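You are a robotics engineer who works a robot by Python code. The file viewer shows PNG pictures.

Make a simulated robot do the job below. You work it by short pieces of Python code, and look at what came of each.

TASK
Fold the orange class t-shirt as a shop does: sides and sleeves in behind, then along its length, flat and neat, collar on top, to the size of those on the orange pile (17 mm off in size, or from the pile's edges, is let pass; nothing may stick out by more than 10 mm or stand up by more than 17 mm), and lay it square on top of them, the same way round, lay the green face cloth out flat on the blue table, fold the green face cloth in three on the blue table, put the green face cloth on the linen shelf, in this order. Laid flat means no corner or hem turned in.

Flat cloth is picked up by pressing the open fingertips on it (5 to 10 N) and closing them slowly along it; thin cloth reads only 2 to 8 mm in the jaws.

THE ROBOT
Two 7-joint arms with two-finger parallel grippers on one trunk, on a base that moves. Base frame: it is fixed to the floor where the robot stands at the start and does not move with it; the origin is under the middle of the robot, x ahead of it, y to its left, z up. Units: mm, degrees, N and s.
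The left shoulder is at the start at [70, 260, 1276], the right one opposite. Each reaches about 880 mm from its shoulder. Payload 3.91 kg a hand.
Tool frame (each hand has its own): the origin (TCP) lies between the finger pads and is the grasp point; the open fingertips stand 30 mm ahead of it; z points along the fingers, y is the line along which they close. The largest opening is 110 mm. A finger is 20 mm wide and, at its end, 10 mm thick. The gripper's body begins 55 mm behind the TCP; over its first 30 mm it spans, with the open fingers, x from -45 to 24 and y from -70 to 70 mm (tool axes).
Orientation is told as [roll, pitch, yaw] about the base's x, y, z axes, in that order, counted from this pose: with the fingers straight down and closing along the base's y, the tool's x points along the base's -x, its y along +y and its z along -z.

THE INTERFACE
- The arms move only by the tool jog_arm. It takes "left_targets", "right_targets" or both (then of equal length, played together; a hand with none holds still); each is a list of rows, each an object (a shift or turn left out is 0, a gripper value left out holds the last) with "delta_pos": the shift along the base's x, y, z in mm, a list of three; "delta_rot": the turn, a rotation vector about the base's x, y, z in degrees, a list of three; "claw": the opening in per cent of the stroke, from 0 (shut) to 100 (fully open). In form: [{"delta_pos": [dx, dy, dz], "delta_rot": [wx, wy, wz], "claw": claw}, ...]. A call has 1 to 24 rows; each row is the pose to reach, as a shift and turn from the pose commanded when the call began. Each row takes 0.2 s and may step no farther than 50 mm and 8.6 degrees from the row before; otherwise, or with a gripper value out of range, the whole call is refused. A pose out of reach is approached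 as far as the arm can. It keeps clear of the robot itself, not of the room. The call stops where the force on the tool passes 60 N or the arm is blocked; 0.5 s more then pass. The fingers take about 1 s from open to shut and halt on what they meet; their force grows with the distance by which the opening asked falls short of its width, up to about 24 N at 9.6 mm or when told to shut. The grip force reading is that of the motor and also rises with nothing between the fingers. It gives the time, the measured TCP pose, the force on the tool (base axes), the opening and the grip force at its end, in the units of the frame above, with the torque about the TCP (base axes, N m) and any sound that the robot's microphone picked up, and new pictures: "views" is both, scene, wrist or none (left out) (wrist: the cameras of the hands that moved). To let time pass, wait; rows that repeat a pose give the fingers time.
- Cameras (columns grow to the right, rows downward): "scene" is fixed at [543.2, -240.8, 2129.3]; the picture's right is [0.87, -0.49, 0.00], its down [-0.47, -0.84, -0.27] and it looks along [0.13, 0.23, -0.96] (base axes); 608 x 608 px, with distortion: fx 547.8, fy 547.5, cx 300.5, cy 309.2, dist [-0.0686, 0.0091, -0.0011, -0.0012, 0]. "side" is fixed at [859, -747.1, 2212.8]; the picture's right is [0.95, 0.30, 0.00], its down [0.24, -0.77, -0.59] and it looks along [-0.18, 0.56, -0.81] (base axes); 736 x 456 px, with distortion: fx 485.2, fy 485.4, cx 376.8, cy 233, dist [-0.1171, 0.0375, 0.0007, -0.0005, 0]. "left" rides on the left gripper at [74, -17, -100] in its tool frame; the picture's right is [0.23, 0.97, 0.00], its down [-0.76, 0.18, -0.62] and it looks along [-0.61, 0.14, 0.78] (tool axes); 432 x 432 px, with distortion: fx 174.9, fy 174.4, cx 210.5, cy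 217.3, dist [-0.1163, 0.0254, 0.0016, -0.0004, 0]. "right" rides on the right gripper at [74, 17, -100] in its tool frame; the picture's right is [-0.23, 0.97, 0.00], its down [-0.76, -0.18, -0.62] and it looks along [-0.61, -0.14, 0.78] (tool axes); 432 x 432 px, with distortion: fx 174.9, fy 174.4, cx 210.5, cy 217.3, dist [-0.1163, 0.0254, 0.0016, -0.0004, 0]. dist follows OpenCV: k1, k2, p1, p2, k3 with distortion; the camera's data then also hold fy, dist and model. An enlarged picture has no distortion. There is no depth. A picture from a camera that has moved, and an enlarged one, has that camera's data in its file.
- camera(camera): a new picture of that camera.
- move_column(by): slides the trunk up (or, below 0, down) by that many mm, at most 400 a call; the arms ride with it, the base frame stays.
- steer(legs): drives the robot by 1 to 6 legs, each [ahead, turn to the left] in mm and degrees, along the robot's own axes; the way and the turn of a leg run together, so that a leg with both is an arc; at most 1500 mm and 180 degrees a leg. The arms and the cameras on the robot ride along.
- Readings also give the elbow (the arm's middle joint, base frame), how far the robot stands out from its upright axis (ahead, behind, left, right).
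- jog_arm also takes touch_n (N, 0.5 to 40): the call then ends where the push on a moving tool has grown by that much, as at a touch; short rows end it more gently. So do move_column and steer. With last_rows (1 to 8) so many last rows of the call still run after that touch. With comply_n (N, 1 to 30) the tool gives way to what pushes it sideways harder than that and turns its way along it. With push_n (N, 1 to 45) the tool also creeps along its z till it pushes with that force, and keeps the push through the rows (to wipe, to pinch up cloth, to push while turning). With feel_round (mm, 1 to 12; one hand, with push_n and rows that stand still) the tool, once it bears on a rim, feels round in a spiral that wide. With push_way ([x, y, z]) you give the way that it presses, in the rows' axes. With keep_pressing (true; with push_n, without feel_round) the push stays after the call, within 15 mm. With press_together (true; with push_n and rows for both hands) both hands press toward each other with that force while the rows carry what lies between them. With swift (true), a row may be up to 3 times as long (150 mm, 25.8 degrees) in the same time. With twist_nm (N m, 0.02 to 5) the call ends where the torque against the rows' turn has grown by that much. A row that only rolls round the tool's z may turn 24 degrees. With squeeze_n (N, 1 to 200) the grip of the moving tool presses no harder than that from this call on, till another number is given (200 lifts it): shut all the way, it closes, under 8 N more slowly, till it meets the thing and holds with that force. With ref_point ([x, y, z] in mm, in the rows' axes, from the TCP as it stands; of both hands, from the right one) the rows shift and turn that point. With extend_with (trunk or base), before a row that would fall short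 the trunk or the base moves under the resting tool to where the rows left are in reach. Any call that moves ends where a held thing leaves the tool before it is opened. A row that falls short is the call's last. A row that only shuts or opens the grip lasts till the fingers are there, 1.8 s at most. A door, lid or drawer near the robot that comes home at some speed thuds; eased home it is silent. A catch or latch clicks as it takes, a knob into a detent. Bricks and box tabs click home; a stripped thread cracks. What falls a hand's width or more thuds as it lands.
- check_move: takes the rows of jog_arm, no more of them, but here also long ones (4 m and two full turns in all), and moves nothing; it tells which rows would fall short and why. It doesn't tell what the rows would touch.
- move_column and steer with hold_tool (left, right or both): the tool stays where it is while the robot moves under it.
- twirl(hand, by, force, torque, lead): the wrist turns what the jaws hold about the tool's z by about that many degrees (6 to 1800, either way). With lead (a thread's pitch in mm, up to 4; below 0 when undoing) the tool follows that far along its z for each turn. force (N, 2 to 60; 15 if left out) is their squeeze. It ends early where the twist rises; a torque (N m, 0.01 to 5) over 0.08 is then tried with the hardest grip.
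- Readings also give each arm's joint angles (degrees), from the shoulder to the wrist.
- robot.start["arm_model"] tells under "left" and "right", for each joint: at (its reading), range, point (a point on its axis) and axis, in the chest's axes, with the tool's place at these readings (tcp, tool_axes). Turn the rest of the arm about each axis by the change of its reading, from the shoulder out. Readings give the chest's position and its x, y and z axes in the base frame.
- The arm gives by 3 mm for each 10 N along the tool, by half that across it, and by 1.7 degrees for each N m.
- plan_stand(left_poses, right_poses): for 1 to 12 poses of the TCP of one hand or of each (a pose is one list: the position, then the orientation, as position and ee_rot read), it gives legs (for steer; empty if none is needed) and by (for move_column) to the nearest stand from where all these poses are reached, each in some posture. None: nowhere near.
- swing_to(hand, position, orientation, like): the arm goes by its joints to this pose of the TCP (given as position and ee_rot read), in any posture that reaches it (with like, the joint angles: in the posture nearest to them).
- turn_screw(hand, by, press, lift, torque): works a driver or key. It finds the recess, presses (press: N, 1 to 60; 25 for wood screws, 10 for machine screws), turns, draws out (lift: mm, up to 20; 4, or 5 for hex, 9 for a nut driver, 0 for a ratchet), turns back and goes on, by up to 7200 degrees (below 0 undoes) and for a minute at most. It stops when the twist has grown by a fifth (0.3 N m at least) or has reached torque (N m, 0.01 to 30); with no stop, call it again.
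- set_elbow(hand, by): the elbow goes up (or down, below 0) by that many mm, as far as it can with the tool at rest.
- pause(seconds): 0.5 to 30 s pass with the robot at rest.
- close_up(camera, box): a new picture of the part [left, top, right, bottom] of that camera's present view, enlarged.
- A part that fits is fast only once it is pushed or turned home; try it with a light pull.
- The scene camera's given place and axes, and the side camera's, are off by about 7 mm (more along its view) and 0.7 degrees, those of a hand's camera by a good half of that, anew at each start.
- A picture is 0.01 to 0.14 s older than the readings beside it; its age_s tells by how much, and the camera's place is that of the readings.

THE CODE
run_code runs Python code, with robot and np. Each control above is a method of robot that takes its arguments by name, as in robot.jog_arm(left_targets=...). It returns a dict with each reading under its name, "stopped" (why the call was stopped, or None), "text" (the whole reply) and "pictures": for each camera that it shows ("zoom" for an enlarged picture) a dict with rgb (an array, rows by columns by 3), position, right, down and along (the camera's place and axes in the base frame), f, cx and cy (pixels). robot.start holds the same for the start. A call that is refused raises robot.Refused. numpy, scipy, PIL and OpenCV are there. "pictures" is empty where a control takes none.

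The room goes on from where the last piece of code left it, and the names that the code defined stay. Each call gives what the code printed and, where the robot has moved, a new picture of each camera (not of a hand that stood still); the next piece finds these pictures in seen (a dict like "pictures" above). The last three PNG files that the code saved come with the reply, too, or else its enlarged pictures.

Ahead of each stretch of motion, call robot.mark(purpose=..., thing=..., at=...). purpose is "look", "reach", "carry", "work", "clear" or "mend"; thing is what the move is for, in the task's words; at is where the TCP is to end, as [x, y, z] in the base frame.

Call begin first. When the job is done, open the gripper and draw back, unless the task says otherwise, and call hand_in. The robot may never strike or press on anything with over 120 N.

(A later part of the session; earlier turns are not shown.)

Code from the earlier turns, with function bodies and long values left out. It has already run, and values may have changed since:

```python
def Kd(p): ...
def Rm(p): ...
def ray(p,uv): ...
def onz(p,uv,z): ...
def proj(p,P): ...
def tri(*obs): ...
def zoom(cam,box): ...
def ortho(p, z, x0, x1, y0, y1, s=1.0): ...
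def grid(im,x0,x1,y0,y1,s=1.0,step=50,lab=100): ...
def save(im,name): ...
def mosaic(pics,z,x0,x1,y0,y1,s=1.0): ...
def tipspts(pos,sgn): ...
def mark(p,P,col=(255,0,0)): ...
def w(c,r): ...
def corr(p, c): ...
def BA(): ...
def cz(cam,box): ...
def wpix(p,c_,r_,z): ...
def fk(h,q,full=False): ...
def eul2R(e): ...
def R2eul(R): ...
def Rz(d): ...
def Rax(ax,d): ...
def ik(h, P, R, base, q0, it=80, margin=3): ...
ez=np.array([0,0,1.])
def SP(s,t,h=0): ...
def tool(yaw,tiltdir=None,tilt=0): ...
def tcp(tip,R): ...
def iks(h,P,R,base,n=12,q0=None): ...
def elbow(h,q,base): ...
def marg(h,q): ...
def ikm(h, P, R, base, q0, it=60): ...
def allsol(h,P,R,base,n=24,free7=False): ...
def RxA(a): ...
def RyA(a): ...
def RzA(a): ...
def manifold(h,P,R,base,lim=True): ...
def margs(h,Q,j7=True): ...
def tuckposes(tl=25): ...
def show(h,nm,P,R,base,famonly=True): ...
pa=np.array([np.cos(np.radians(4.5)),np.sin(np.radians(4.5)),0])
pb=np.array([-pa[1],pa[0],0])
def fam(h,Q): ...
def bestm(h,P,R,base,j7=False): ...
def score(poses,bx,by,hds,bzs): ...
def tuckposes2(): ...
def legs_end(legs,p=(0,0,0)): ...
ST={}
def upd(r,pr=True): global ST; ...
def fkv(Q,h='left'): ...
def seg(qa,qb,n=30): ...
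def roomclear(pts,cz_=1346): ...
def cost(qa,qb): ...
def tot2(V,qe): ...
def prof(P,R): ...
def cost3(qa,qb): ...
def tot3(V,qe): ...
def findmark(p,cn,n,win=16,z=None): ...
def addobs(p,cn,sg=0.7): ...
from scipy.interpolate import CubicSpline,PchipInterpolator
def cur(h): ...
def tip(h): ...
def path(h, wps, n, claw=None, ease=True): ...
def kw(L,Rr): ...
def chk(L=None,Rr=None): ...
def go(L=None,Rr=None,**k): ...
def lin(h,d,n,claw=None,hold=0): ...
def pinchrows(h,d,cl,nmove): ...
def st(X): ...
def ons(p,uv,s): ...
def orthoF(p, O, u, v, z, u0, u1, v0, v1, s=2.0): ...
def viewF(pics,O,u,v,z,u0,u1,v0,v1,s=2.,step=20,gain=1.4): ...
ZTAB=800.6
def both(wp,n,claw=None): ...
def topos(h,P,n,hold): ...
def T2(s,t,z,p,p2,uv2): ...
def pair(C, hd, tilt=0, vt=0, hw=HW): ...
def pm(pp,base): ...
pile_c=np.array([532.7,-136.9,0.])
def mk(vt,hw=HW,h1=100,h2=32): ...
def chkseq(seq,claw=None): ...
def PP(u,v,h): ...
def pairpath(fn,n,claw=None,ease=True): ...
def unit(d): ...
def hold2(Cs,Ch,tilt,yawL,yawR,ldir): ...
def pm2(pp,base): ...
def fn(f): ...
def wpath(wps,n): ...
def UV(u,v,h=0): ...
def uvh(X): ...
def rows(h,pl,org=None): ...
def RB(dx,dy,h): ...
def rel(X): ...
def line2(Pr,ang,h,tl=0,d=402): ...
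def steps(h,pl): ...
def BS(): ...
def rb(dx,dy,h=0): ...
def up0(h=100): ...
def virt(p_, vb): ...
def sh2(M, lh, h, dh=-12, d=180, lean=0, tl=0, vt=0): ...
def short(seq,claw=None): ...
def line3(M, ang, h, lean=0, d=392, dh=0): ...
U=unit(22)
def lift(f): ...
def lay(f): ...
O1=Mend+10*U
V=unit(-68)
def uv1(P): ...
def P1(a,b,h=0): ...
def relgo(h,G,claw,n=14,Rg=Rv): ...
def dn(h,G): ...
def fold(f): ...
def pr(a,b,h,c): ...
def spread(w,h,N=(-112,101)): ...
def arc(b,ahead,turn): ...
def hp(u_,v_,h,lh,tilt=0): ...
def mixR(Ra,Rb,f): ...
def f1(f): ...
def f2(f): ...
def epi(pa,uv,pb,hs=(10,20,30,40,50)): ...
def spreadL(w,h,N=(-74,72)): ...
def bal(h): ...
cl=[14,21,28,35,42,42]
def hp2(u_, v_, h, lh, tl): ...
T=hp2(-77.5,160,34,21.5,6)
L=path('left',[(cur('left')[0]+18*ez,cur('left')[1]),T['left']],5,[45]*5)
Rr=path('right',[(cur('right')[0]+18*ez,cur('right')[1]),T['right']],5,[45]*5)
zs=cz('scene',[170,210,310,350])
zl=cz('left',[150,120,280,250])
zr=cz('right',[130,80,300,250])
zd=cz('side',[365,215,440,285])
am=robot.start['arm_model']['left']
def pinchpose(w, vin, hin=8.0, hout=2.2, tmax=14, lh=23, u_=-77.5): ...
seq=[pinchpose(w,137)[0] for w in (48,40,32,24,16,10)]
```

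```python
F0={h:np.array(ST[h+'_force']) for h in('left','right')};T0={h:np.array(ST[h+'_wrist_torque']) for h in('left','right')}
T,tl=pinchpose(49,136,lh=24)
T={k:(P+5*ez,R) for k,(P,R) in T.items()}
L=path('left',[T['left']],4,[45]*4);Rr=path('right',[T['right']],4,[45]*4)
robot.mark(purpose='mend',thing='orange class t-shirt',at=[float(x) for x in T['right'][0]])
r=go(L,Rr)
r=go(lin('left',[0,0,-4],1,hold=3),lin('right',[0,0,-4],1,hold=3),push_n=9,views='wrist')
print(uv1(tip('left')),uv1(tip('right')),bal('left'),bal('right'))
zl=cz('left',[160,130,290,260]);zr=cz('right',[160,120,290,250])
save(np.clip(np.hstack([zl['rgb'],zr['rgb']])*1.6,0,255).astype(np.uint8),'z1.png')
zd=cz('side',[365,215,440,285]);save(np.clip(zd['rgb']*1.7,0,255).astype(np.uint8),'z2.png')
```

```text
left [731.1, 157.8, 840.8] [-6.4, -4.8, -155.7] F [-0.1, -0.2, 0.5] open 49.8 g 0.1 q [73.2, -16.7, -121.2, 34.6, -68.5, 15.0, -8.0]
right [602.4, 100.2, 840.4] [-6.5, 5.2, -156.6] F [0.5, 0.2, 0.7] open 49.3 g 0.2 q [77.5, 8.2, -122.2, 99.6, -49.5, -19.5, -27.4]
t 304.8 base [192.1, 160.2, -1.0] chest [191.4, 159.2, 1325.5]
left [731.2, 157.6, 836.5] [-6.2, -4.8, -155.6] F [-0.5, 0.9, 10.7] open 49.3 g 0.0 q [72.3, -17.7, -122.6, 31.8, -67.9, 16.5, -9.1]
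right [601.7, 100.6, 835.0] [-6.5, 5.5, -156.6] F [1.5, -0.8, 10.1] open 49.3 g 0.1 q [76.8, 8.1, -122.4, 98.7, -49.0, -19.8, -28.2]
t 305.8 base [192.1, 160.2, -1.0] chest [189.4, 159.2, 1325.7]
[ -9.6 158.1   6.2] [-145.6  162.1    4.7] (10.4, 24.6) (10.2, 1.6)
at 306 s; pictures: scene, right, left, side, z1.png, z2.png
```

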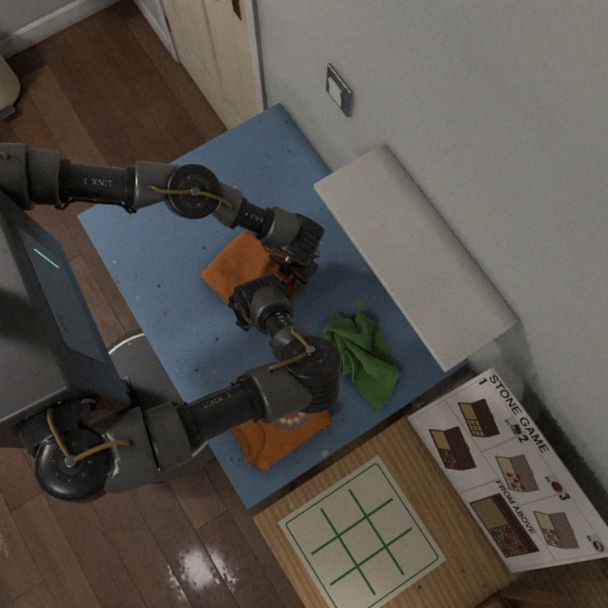

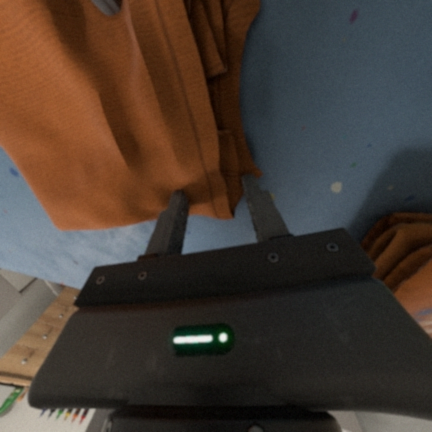

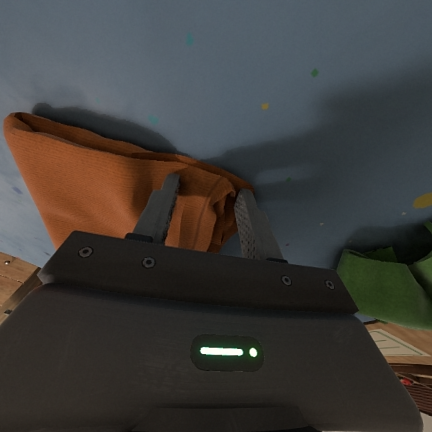

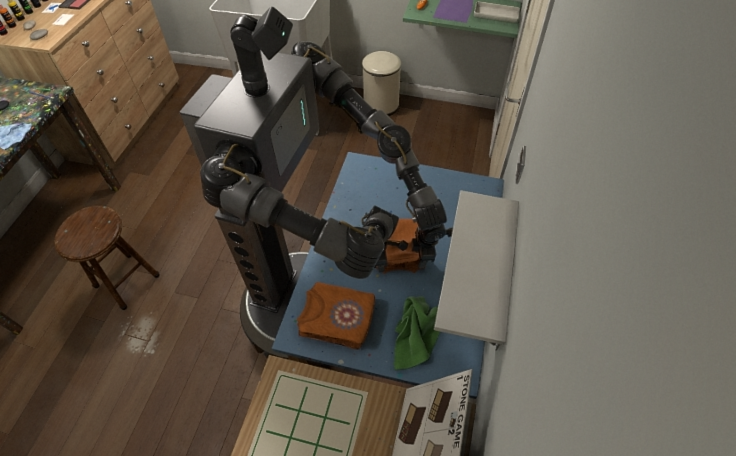

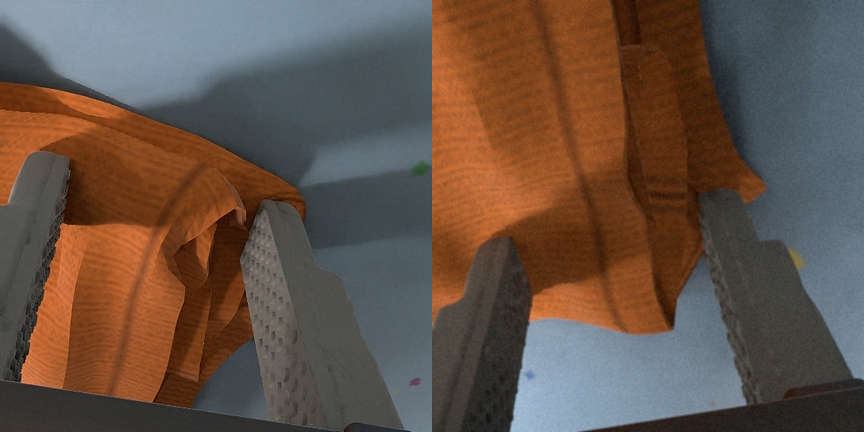

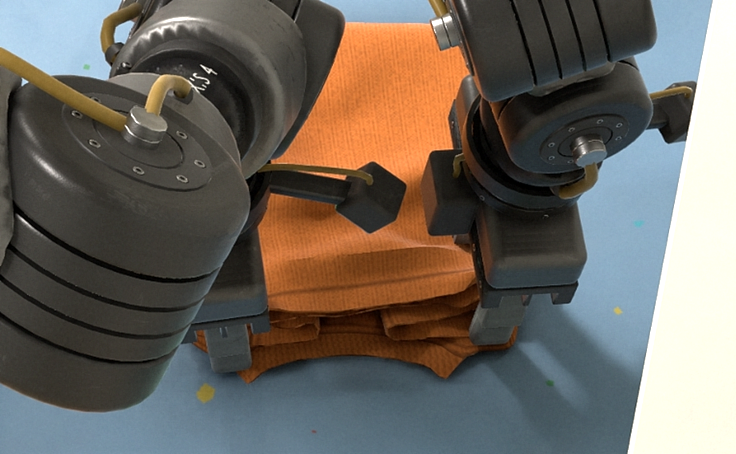

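```python
def closing(h,dh,tl0,tmax,ws):
    P,R=cur(h);y=R[:,1]*np.sign(R[:,1]@V);w0=ST[h+'_opening'];I=tip(h)-w0/2*y;out=[]
    for w in ws:
        we=max(w,11);tl=min(tmax,max(tl0,np.degrees(np.arcsin(min(1,dh/(we+4))))))
        Q=Rax(np.cross(ez,V),tl-tl0);R2=Q@R
        out.append((tcp(I+we/2*(Q@y),R2),R2,w/1.1))
    return out
ws=[45,41,37,33,29,25,21,17,13,8,0,0]
L=closing('left',4.2,6.2,11,ws);Rr=closing('right',5.9,6.5,14,ws)
c=chk(L,Rr)
if 'every row' in c['text']:
    r=go(L,Rr,push_n=9,views='both')
    print(uv1(tip('left')),uv1(tip('right')),bal('left'),bal('right'))
    zl=cz('left',[160,130,270,240]);zr=cz('right',[130,80,300,250])
    save(np.clip(np.hstack([zl['rgb'],zr['rgb']])*1.6,0,255).astype(np.uint8),'z1.png')
    zd=cz('side',[365,215,440,285]);save(np.clip(zd['rgb']*1.7,0,255).astype(np.uint8),'z2.png')
    zd=cz('side',[355,195,445,285]);zs=cz('scene',[170,210,310,350])
    save(np.hstack([viewF([p_],O1,U,V,ZTAB+10,-190,40,-40,240,s=1.9,step=20) for p_ in (zs,zd)]),'o2.png')
```

```text
every row is in reach
left [723.6, 172.4, 835.6] [-11.3, -4.6, -155.0] F [0.8, -2.3, 9.5] open 8.7 g 23.7 q [71.0, -21.1, -128.0, 25.7, -71.9, 21.0, -11.1]
right [595.5, 114.0, 837.4] [-14.2, 5.3, -157.3] F [0.5, -0.3, 10.3] open 10.4 g 21.9 q [75.1, 11.5, -120.4, 99.1, -43.3, -16.8, -33.0]
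t 309.2 base [192.1, 160.2, -1.0] chest [189.7, 158.8, 1325.6]
[-11.2 139.    5.7] [-146.5  143.5    7.8] (9.2, -3.3) (10.4, 2.6)
at 309 s; pictures: scene, right, left, side, z1.png, z2.png, o2.png
```

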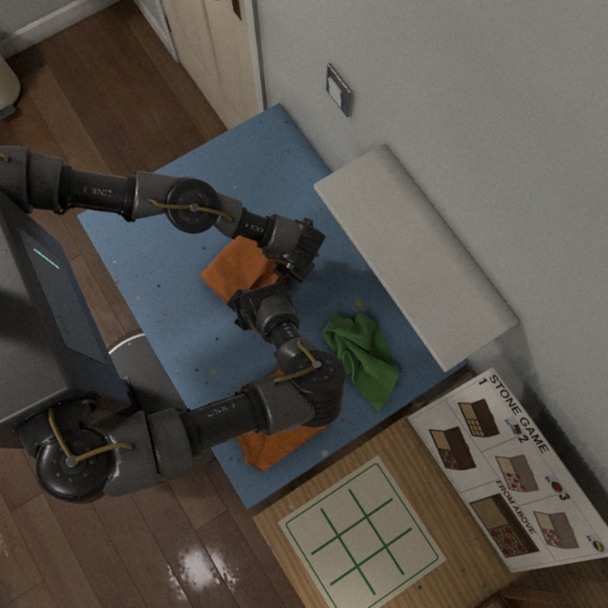

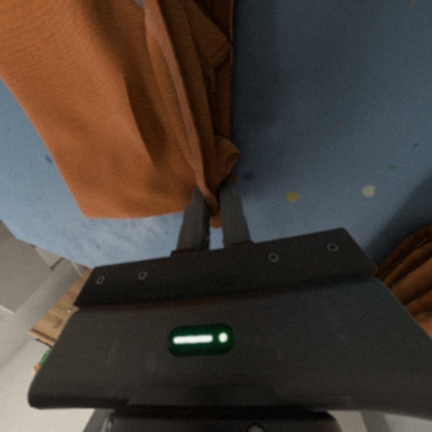

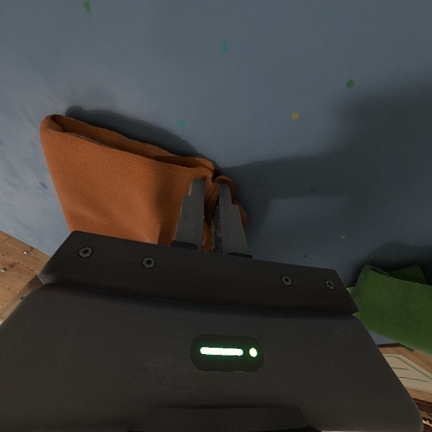

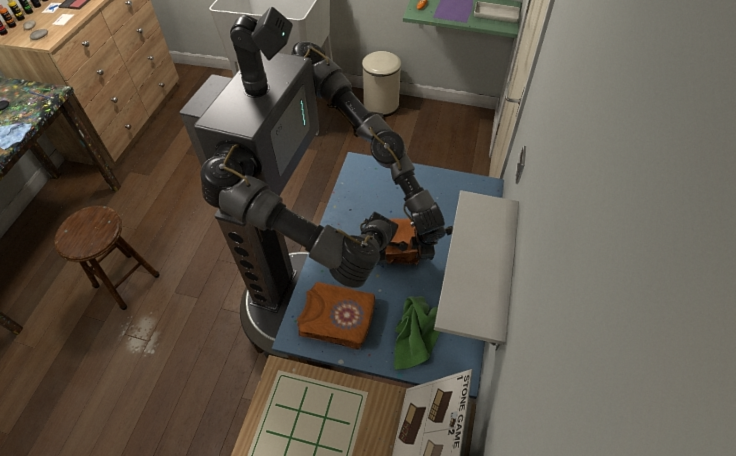

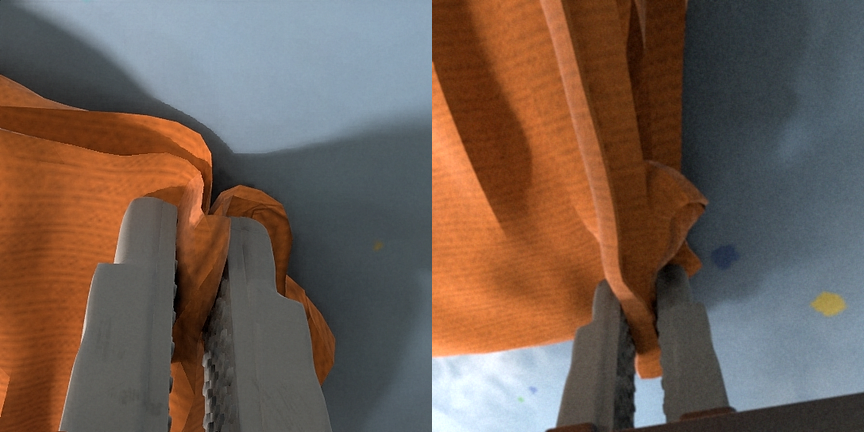

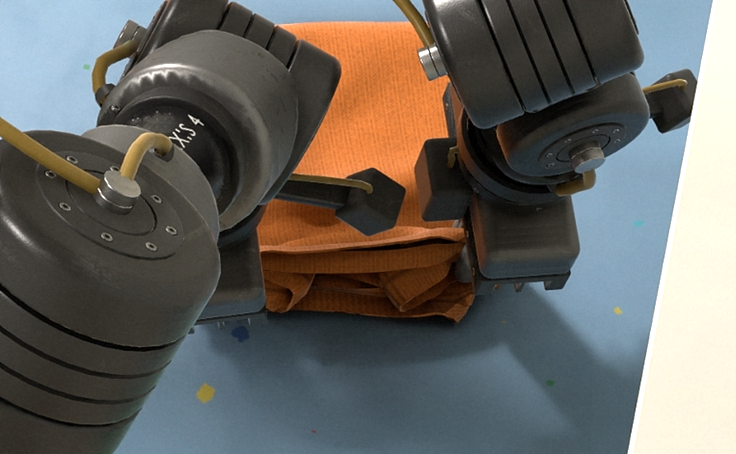

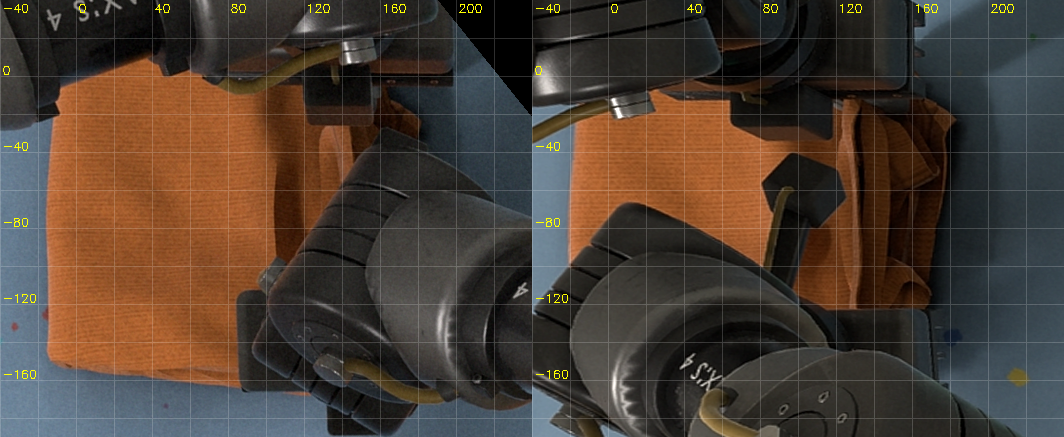

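```python
print(pile_c,pa,PP(0,0,0),PP(100,50,0))
B,hd=BS()
def pp2(u_,v_,z,lh=94.5,tilt=0): 
    C=PP(u_,v_,0).copy();C[2]=z;return pair(C,lh,tilt,5,68)
for H in (-28,-33,-38):
    vb=(B[0],B[1],H)
    pre=[hp2(-79,90,80,24,4),hp2(-79,35,170,24,0),pair(rb(440,40,230),hd+60,0,5,68),pair(rb(440,0,245),hd+95,0,5,68)]
    s=[virt(p_,vb) for p_ in [pp2(105,0,1045),pp2(105,0,1010),pp2(50,0,950),pp2(-10,0,885),pp2(-10,0,885,tilt=-25),pp2(-80,0,885),pp2(40,-68,880),pp2(-60,-68,880)]]
    print(H,short(pre+s))
```

```text
[ 532.7 -136.9    0. ] [1.  0.1 0. ] [ 532.7 -136.9  857. ] [ 636.3 -178.9  857. ]
-28 every row is in reach
-33 every row is in reach
-38 every row is in reach
at 309 s; pictures: scene, side
```

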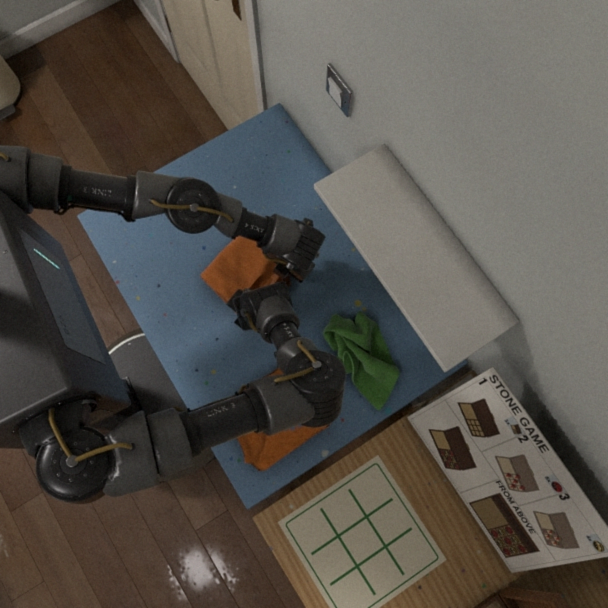

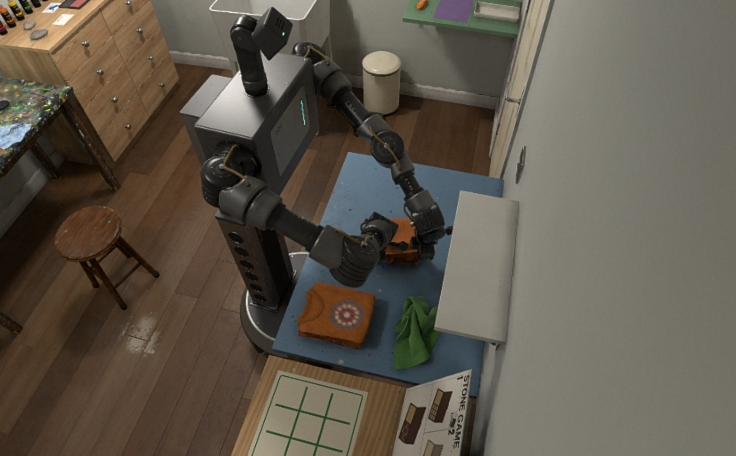

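```python
wp=[list(P1(-79,141,7))+[24,12.6],list(P1(-79,128,32))+[24,10],list(P1(-79,80,105))+[24,4],list(P1(-79,48,172))+[26,0],list(rb(452,70,228))+[50,0],list(rb(445,20,245))+[85,0]]
wp=np.array(wp);uu=np.array([0,.07,.26,.44,.70,1.0]);W=PchipInterpolator(uu,wp)
def f3(f):
    x=W(f);return pair(x[:3],x[3],x[4],5,68)
L,Rr=pairpath(f3,24,0)
print(steps('left',L),steps('right',Rr));c=chk(L,Rr)
if 'every row' in c['text']:
    robot.mark(purpose='carry',thing='orange class t-shirt',at=[float(x) for x in pp2(-10,0,885)['right'][0]])
    r=go(L,Rr,views='both')
    zl=cz('left',[100,100,320,280]);zr=cz('right',[80,0,340,240])
    save(np.clip(np.hstack([zl['rgb'],zr['rgb']])*1.6,0,255).astype(np.uint8),'z1.png')
    zd=cz('side',[335,160,445,270]);save(np.clip(zd['rgb']*1.6,0,255).astype(np.uint8),'z2.png')
```

```text
(np.float64(21.7), np.float64(5.5)) (np.float64(21.7), np.float64(5.5))
every row is in reach
left [643.7, 243.2, 1071.5] [-0.3, -4.9, -94.9] F [0.5, -0.1, 0.0] open 8.1 g 22.9 q [101.7, 16.9, -104.6, 114.0, -70.4, 5.8, 92.9]
right [632.0, 102.1, 1071.4] [0.2, 5.1, -95.1] F [0.6, 0.5, -0.2] open 8.7 g 17.1 q [105.0, 10.0, -108.7, 113.4, -64.8, 5.7, -72.9]
t 314.5 base [192.1, 160.2, -1.0] chest [191.4, 159.3, 1325.3]
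at 315 s; pictures: scene, right, left, side, z1.png, z2.png
```

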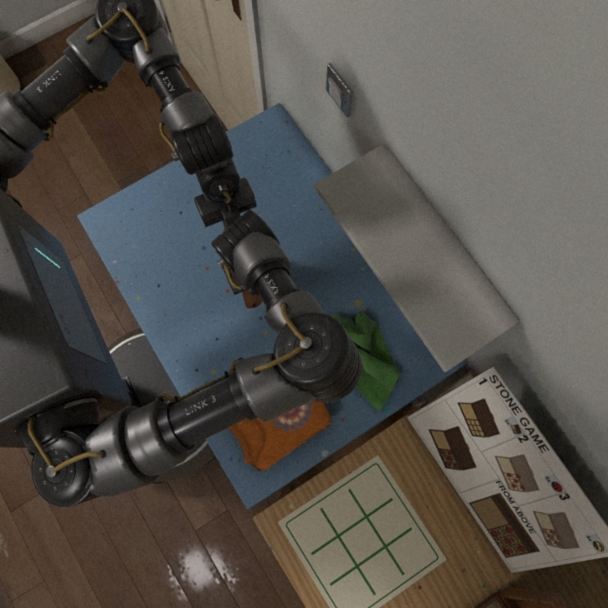

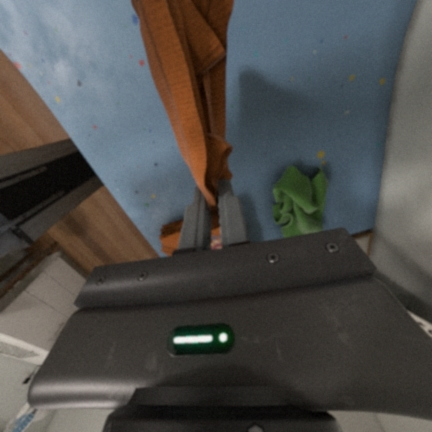

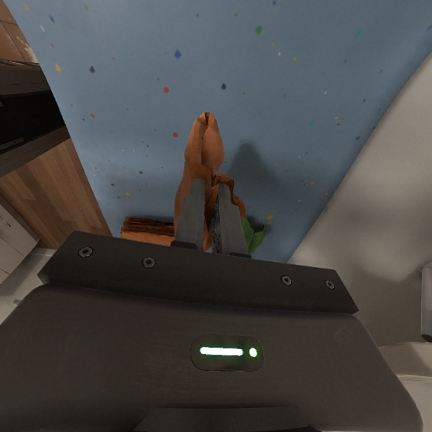

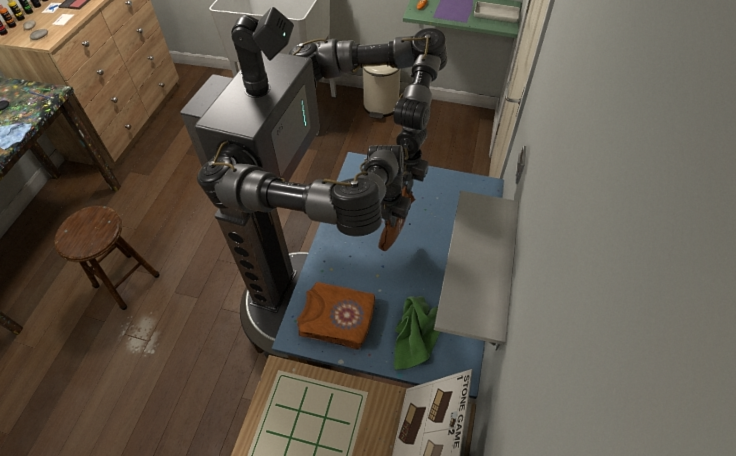

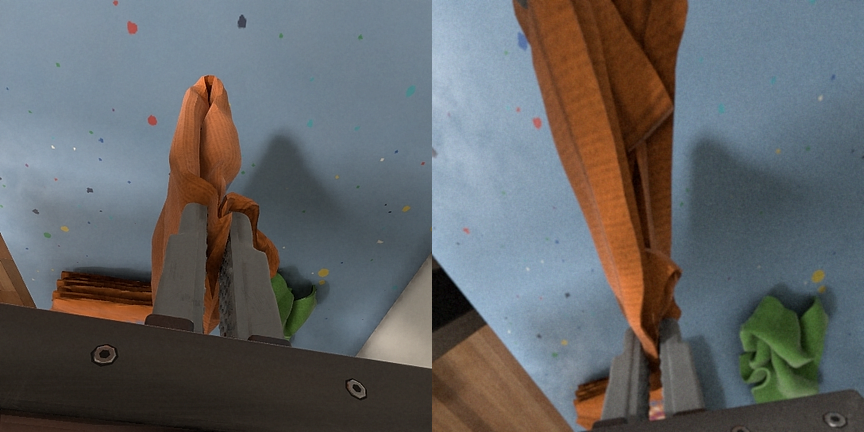

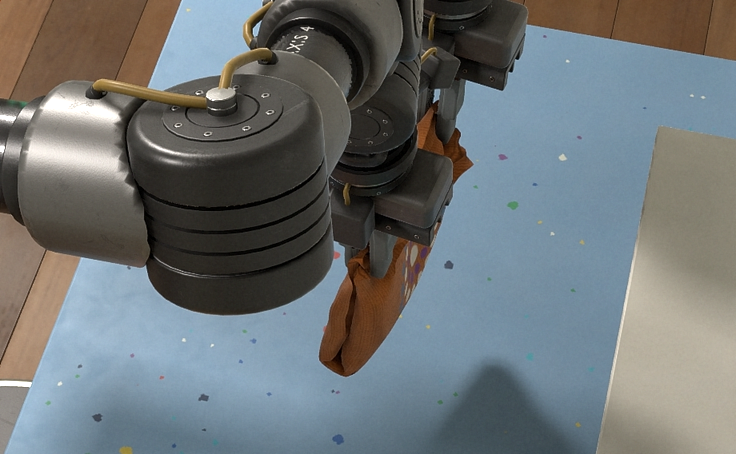

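```python
r=upd(robot.steer(legs=[[0,-29]]))
C0=(tip('left')+tip('right'))/2;d_=tip('left')-tip('right');lh0=np.degrees(np.arctan2(d_[1],d_[0]));print(C0,lh0)
C1=PP(104,0,175)
def f4(f): 
    C=C0+(C1-C0)*np.array([f,f,f**2]);return pair(C,lh0+(94.5-lh0)*f,0,5,68)
L,Rr=pairpath(f4,12,0)
print(steps('left',L),steps('right',Rr));c=chk(L,Rr)
if 'every row' in c['text']:
    r=go(L,Rr,views='both')
    zl=cz('left',[120,80,320,280]);zr=cz('right',[80,0,340,260])
    save(np.clip(np.hstack([zl['rgb'],zr['rgb']])*1.6,0,255).astype(np.uint8),'z1.png')
    zd=cz('side',[290,240,410,360]);save(np.clip(zd['rgb']*1.6,0,255).astype(np.uint8),'z2.png')
    zs=cz('scene',[200,330,360,490]);save(np.clip(zs['rgb']*1.6,0,255).astype(np.uint8),'z3.png')
```

```text
left [628.6, 14.5, 1071.6] [-0.3, -5.1, -123.8] F [0.2, -0.1, 0.2] open 8.1 g 22.2 q [101.7, 17.1, -104.5, 114.1, -70.4, 5.8, 92.9]
right [550.0, -102.8, 1071.5] [0.2, 5.0, -124.1] F [0.5, -0.6, -0.6] open 8.7 g 16.8 q [105.0, 9.9, -108.6, 113.4, -64.8, 5.7, -72.8]
t 317.9 base [189.7, 160.7, -29.8] chest [192.2, 160.2, 1325.3]
[ 589.3  -44.2 1041.7] 56.29003511678793
(np.float64(8.1), np.float64(3.7)) (np.float64(13.3), np.float64(3.7))
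every row is in reach
left [630.3, -59.2, 1062.8] [0.0, -4.8, -85.6] F [0.4, -0.3, 0.0] open 8.1 g 22.4 q [100.4, 6.4, -105.2, 100.2, -70.7, 4.8, 128.1]
right [641.7, -199.9, 1061.7] [0.1, 5.2, -85.4] F [0.8, 0.0, 0.1] open 8.4 g 16.6 q [105.5, 7.8, -120.6, 82.6, -59.8, 22.7, -138.1]
t 321.4 base [189.7, 160.7, -29.8] chest [191.6, 159.2, 1325.8]
at 322 s; pictures: scene, right, left, side, z1.png, z2.png, z3.png
```

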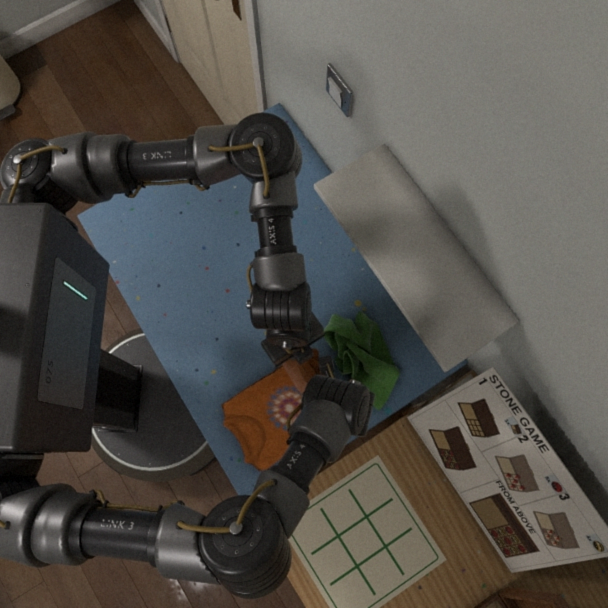

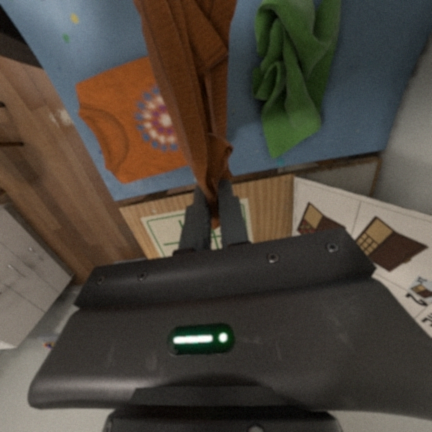

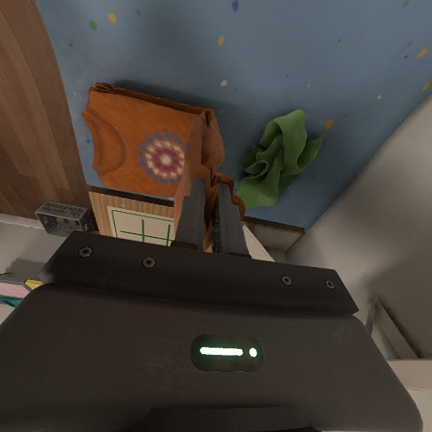

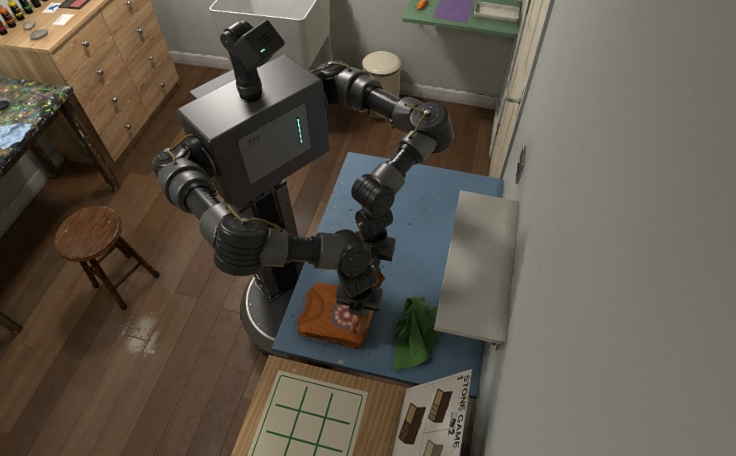

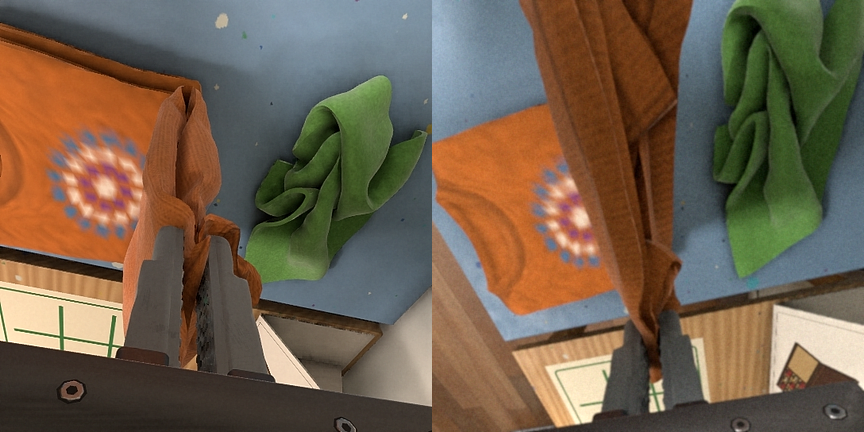

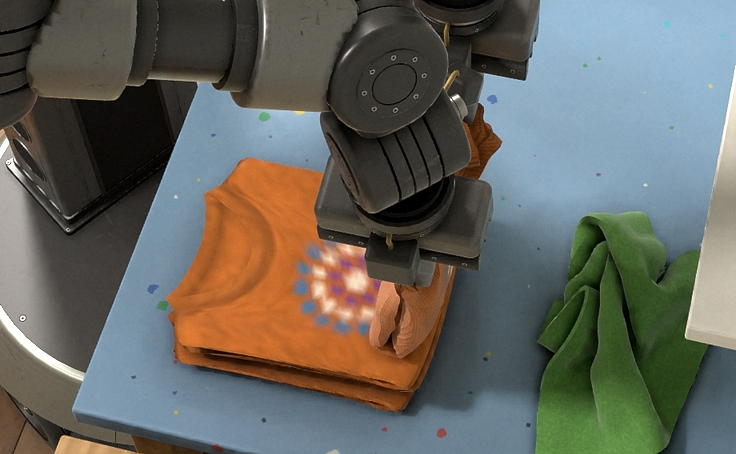

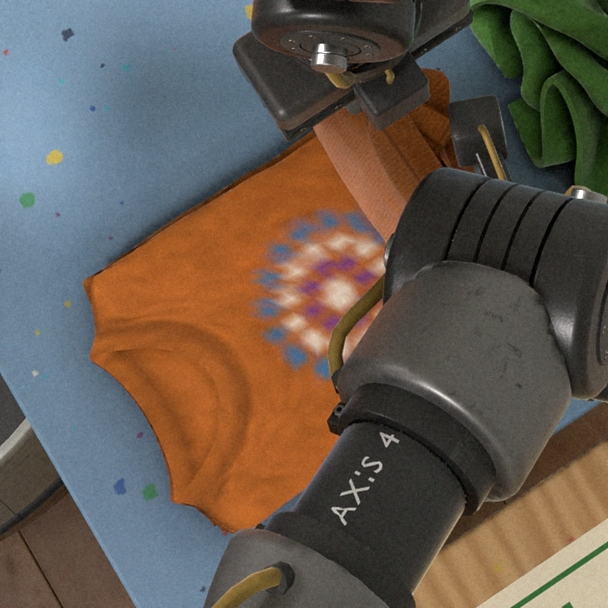

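```python
def puv(P): d=np.array(P)-pile_c;return np.array([d[:2]@pa[:2],-d[:2]@pb[:2],P[2]-857]).round(1)
print(puv(tip('left')),puv(tip('right')))
for z_ in (872,882,892):
    print(z_,'left corner',puv(onz(zl,(186,86),z_)),'right corner',puv(onz(zd,(388,349),z_)),puv(onz(zd,(400,357),z_)))
print('pile corners',puv(onz(zl,(196,92),855)),puv(onz(zd,(416,390),855)),puv(onz(zd,(177,343),855)),puv(onz(zd,(245,159),855)),puv(onz(zd,(168,300),857)),puv(onz(zd,(206,194),857)))
print(puv(onz(zs,(85,283),855)),puv(onz(zs,(92,358),857)),puv(onz(zs,(174,499),857)),puv(onz(zs,(226,531),855)))
```

```text
[103.4 -67.3 175.9] [103.8  68.6 174.8]
872 left corner [ 91.7 -94.9  15. ] right corner [80.5 63.6 15. ] [91.5 68.  15. ]
882 left corner [ 91.6 -96.9  25. ] right corner [82.  67.8 25. ] [92.8 72.2 25. ]
892 left corner [ 91.5 -98.8  35. ] right corner [83.4 72.1 35. ] [94.2 76.5 35. ]
pile corners [100.2 -89.5  -2. ] [108.4  85.1  -2. ] [-88.7  89.6  -2. ] [-85.5 -85.7  -2. ] [-107.2   56.1    0. ] [-107.1  -44.5    0. ]
[-88.8 -86.5  -2. ] [-108.5  -45.3    0. ] [-110.6   52.1    0. ] [-94.6  84.7  -2. ]
at 322 s; pictures: none, as the robot has not moved
```

```python
def ppair(u_,v_,h,tilt=0,dz=0,du=0):
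    # dz, du: right hand's offset (left gets the opposite)
    T=pair(PP(u_,v_,h),94.5,tilt,5,68)
    return {k:(P+s*(dz*ez+du*pa),R) for (k,(P,R)),s in zip(T.items(),(-1,1))}
wp=np.array([[103.6,0.6,175,0,0,0],[124,1,166,0,5,0],[121,1,150,0,5,-.5],[88,1,122,-4,4.5,-2],[35,1,76,-10,3,-4],[-14,1,29,-15,0,-5]])
uu=np.r_[0,np.cumsum(np.linalg.norm(np.diff(wp[:,:3],axis=0),axis=1))];W=PchipInterpolator(uu/uu[-1],wp)
L,Rr=pairpath(lambda f:ppair(*W(f)),20,0)
print(steps('left',L),steps('right',Rr));c=chk(L,Rr)
if 'every row' in c['text']:
    robot.mark(purpose='carry',thing='orange class t-shirt',at=[float(x) for x in Rr[-1][0]])
    r=go(L,Rr,views='both')
    zl=cz('left',[100,80,380,300]);zr=cz('right',[80,0,400,280])
    save(np.clip(np.hstack([zl['rgb'],zr['rgb']])*1.5,0,255).astype(np.uint8),'z1.png')
    zd=cz('side',[285,265,385,365]);save(np.clip(zd['rgb']*1.5,0,255).astype(np.uint8),'z2.png')
    zs=cz('scene',[200,330,360,490])
    save(np.vstack([np.hstack([viewF([p_],pile_c,pa,-pb,872,-130,130,-120,120,s=1.9,step=20) for p_ in pp]) for pp in((zs,zd),(zl,zr))]),'o2.png')
```

```text
(np.float64(13.3), np.float64(1.4)) (np.float64(14.2), np.float64(1.4))
every row is in reach
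left [509.8, -68.6, 914.5] [15.0, -5.2, -86.8] F [0.5, -0.9, 1.7] open 8.1 g 22.0 q [84.9, -17.1, -119.0, 99.4, -74.4, -21.0, 152.2]
right [510.9, -210.3, 915.2] [14.9, 4.8, -84.5] F [1.3, 0.5, 0.9] open 8.7 g 17.0 q [89.7, 27.7, -126.5, 113.1, -41.0, -20.8, -137.9]
t 326.8 base [189.7, 160.7, -29.8] chest [191.3, 159.1, 1325.6]
at 328 s; pictures: scene, right, left, side, z1.png, z2.png, o2.png
```

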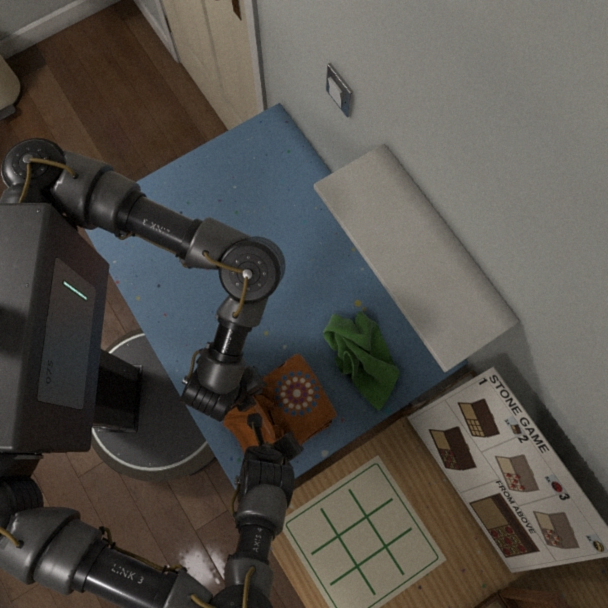

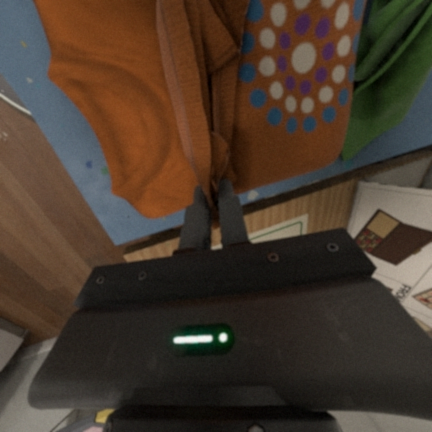

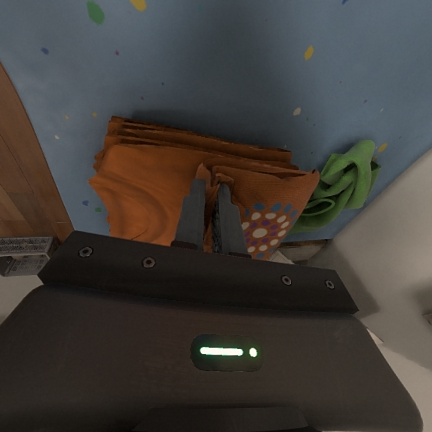

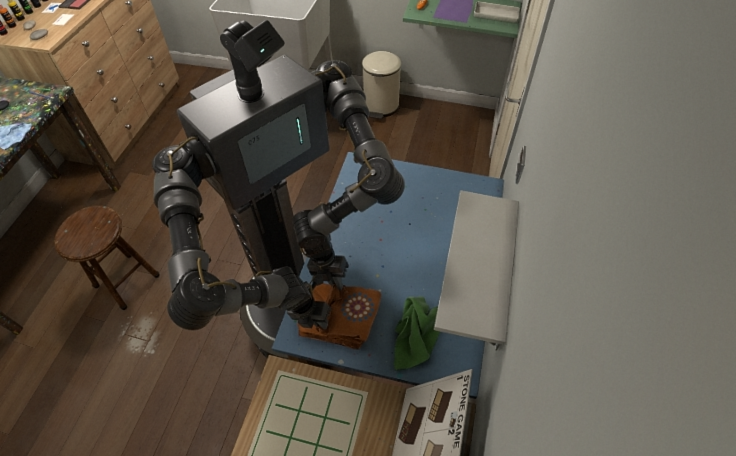

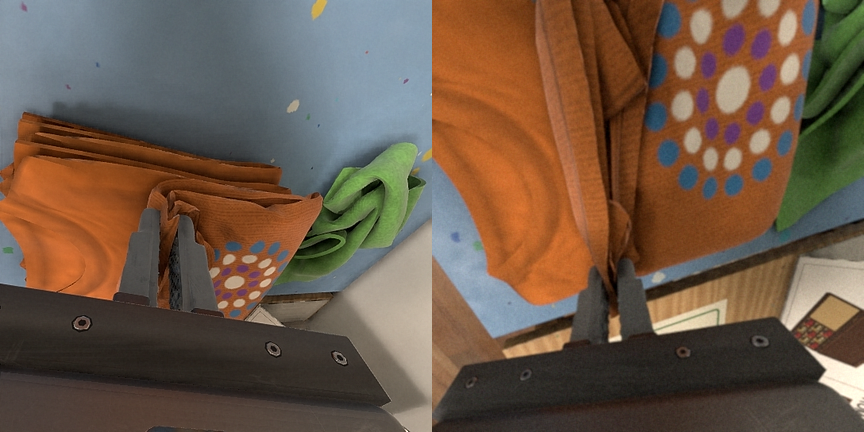

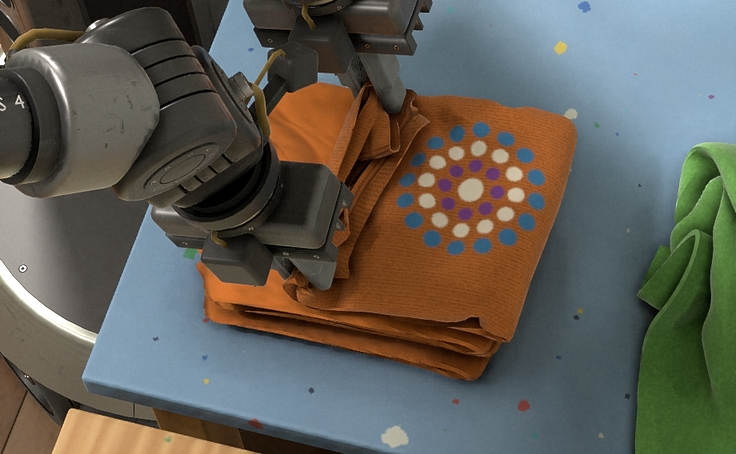

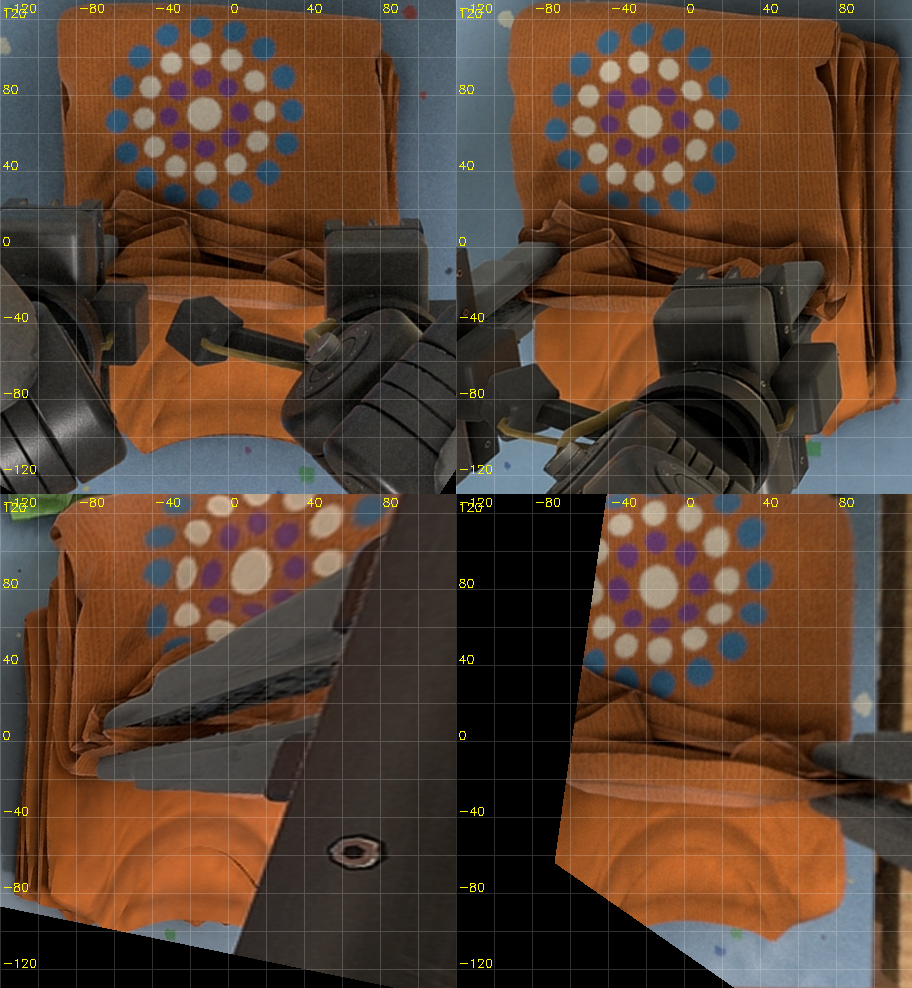

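```python
L,Rr=pairpath(lambda f:ppair(-14-13*f,1+4*f,29+1*f,-15,0,-5+2*f),4,0)
c=chk(L,Rr)
if 'every row' in c['text']:
    r=go(L,Rr,views='both')
    zl=cz('left',[150,120,350,260]);zr=cz('right',[130,0,400,240])
    save(np.clip(np.hstack([zl['rgb'],zr['rgb']])*1.5,0,255).astype(np.uint8),'z1.png')
    zd=cz('side',[285,265,385,365]);save(np.clip(zd['rgb']*1.5,0,255).astype(np.uint8),'z2.png')
    zs=cz('scene',[200,330,360,490])
    save(np.hstack([viewF([p_],pile_c,pa,-pb,882,-130,140,-120,120,s=2,step=20) for p_ in (zs,zd)]),'o2.png')
```

```text
every row is in reach
left [496.6, -73.9, 916.0] [15.2, -4.8, -86.8] F [0.6, -0.8, 1.3] open 8.1 g 22.0 q [84.7, -19.4, -118.5, 98.4, -75.7, -20.2, 153.6]
right [501.7, -214.8, 915.9] [14.9, 4.9, -84.0] F [0.9, 0.6, 0.9] open 8.4 g 16.2 q [87.9, 30.6, -123.4, 114.4, -43.6, -21.7, -139.9]
t 333.1 base [189.7, 160.7, -29.8] chest [191.5, 159.2, 1325.5]
at 333 s; pictures: scene, right, left, side, z1.png, z2.png, o2.png
```

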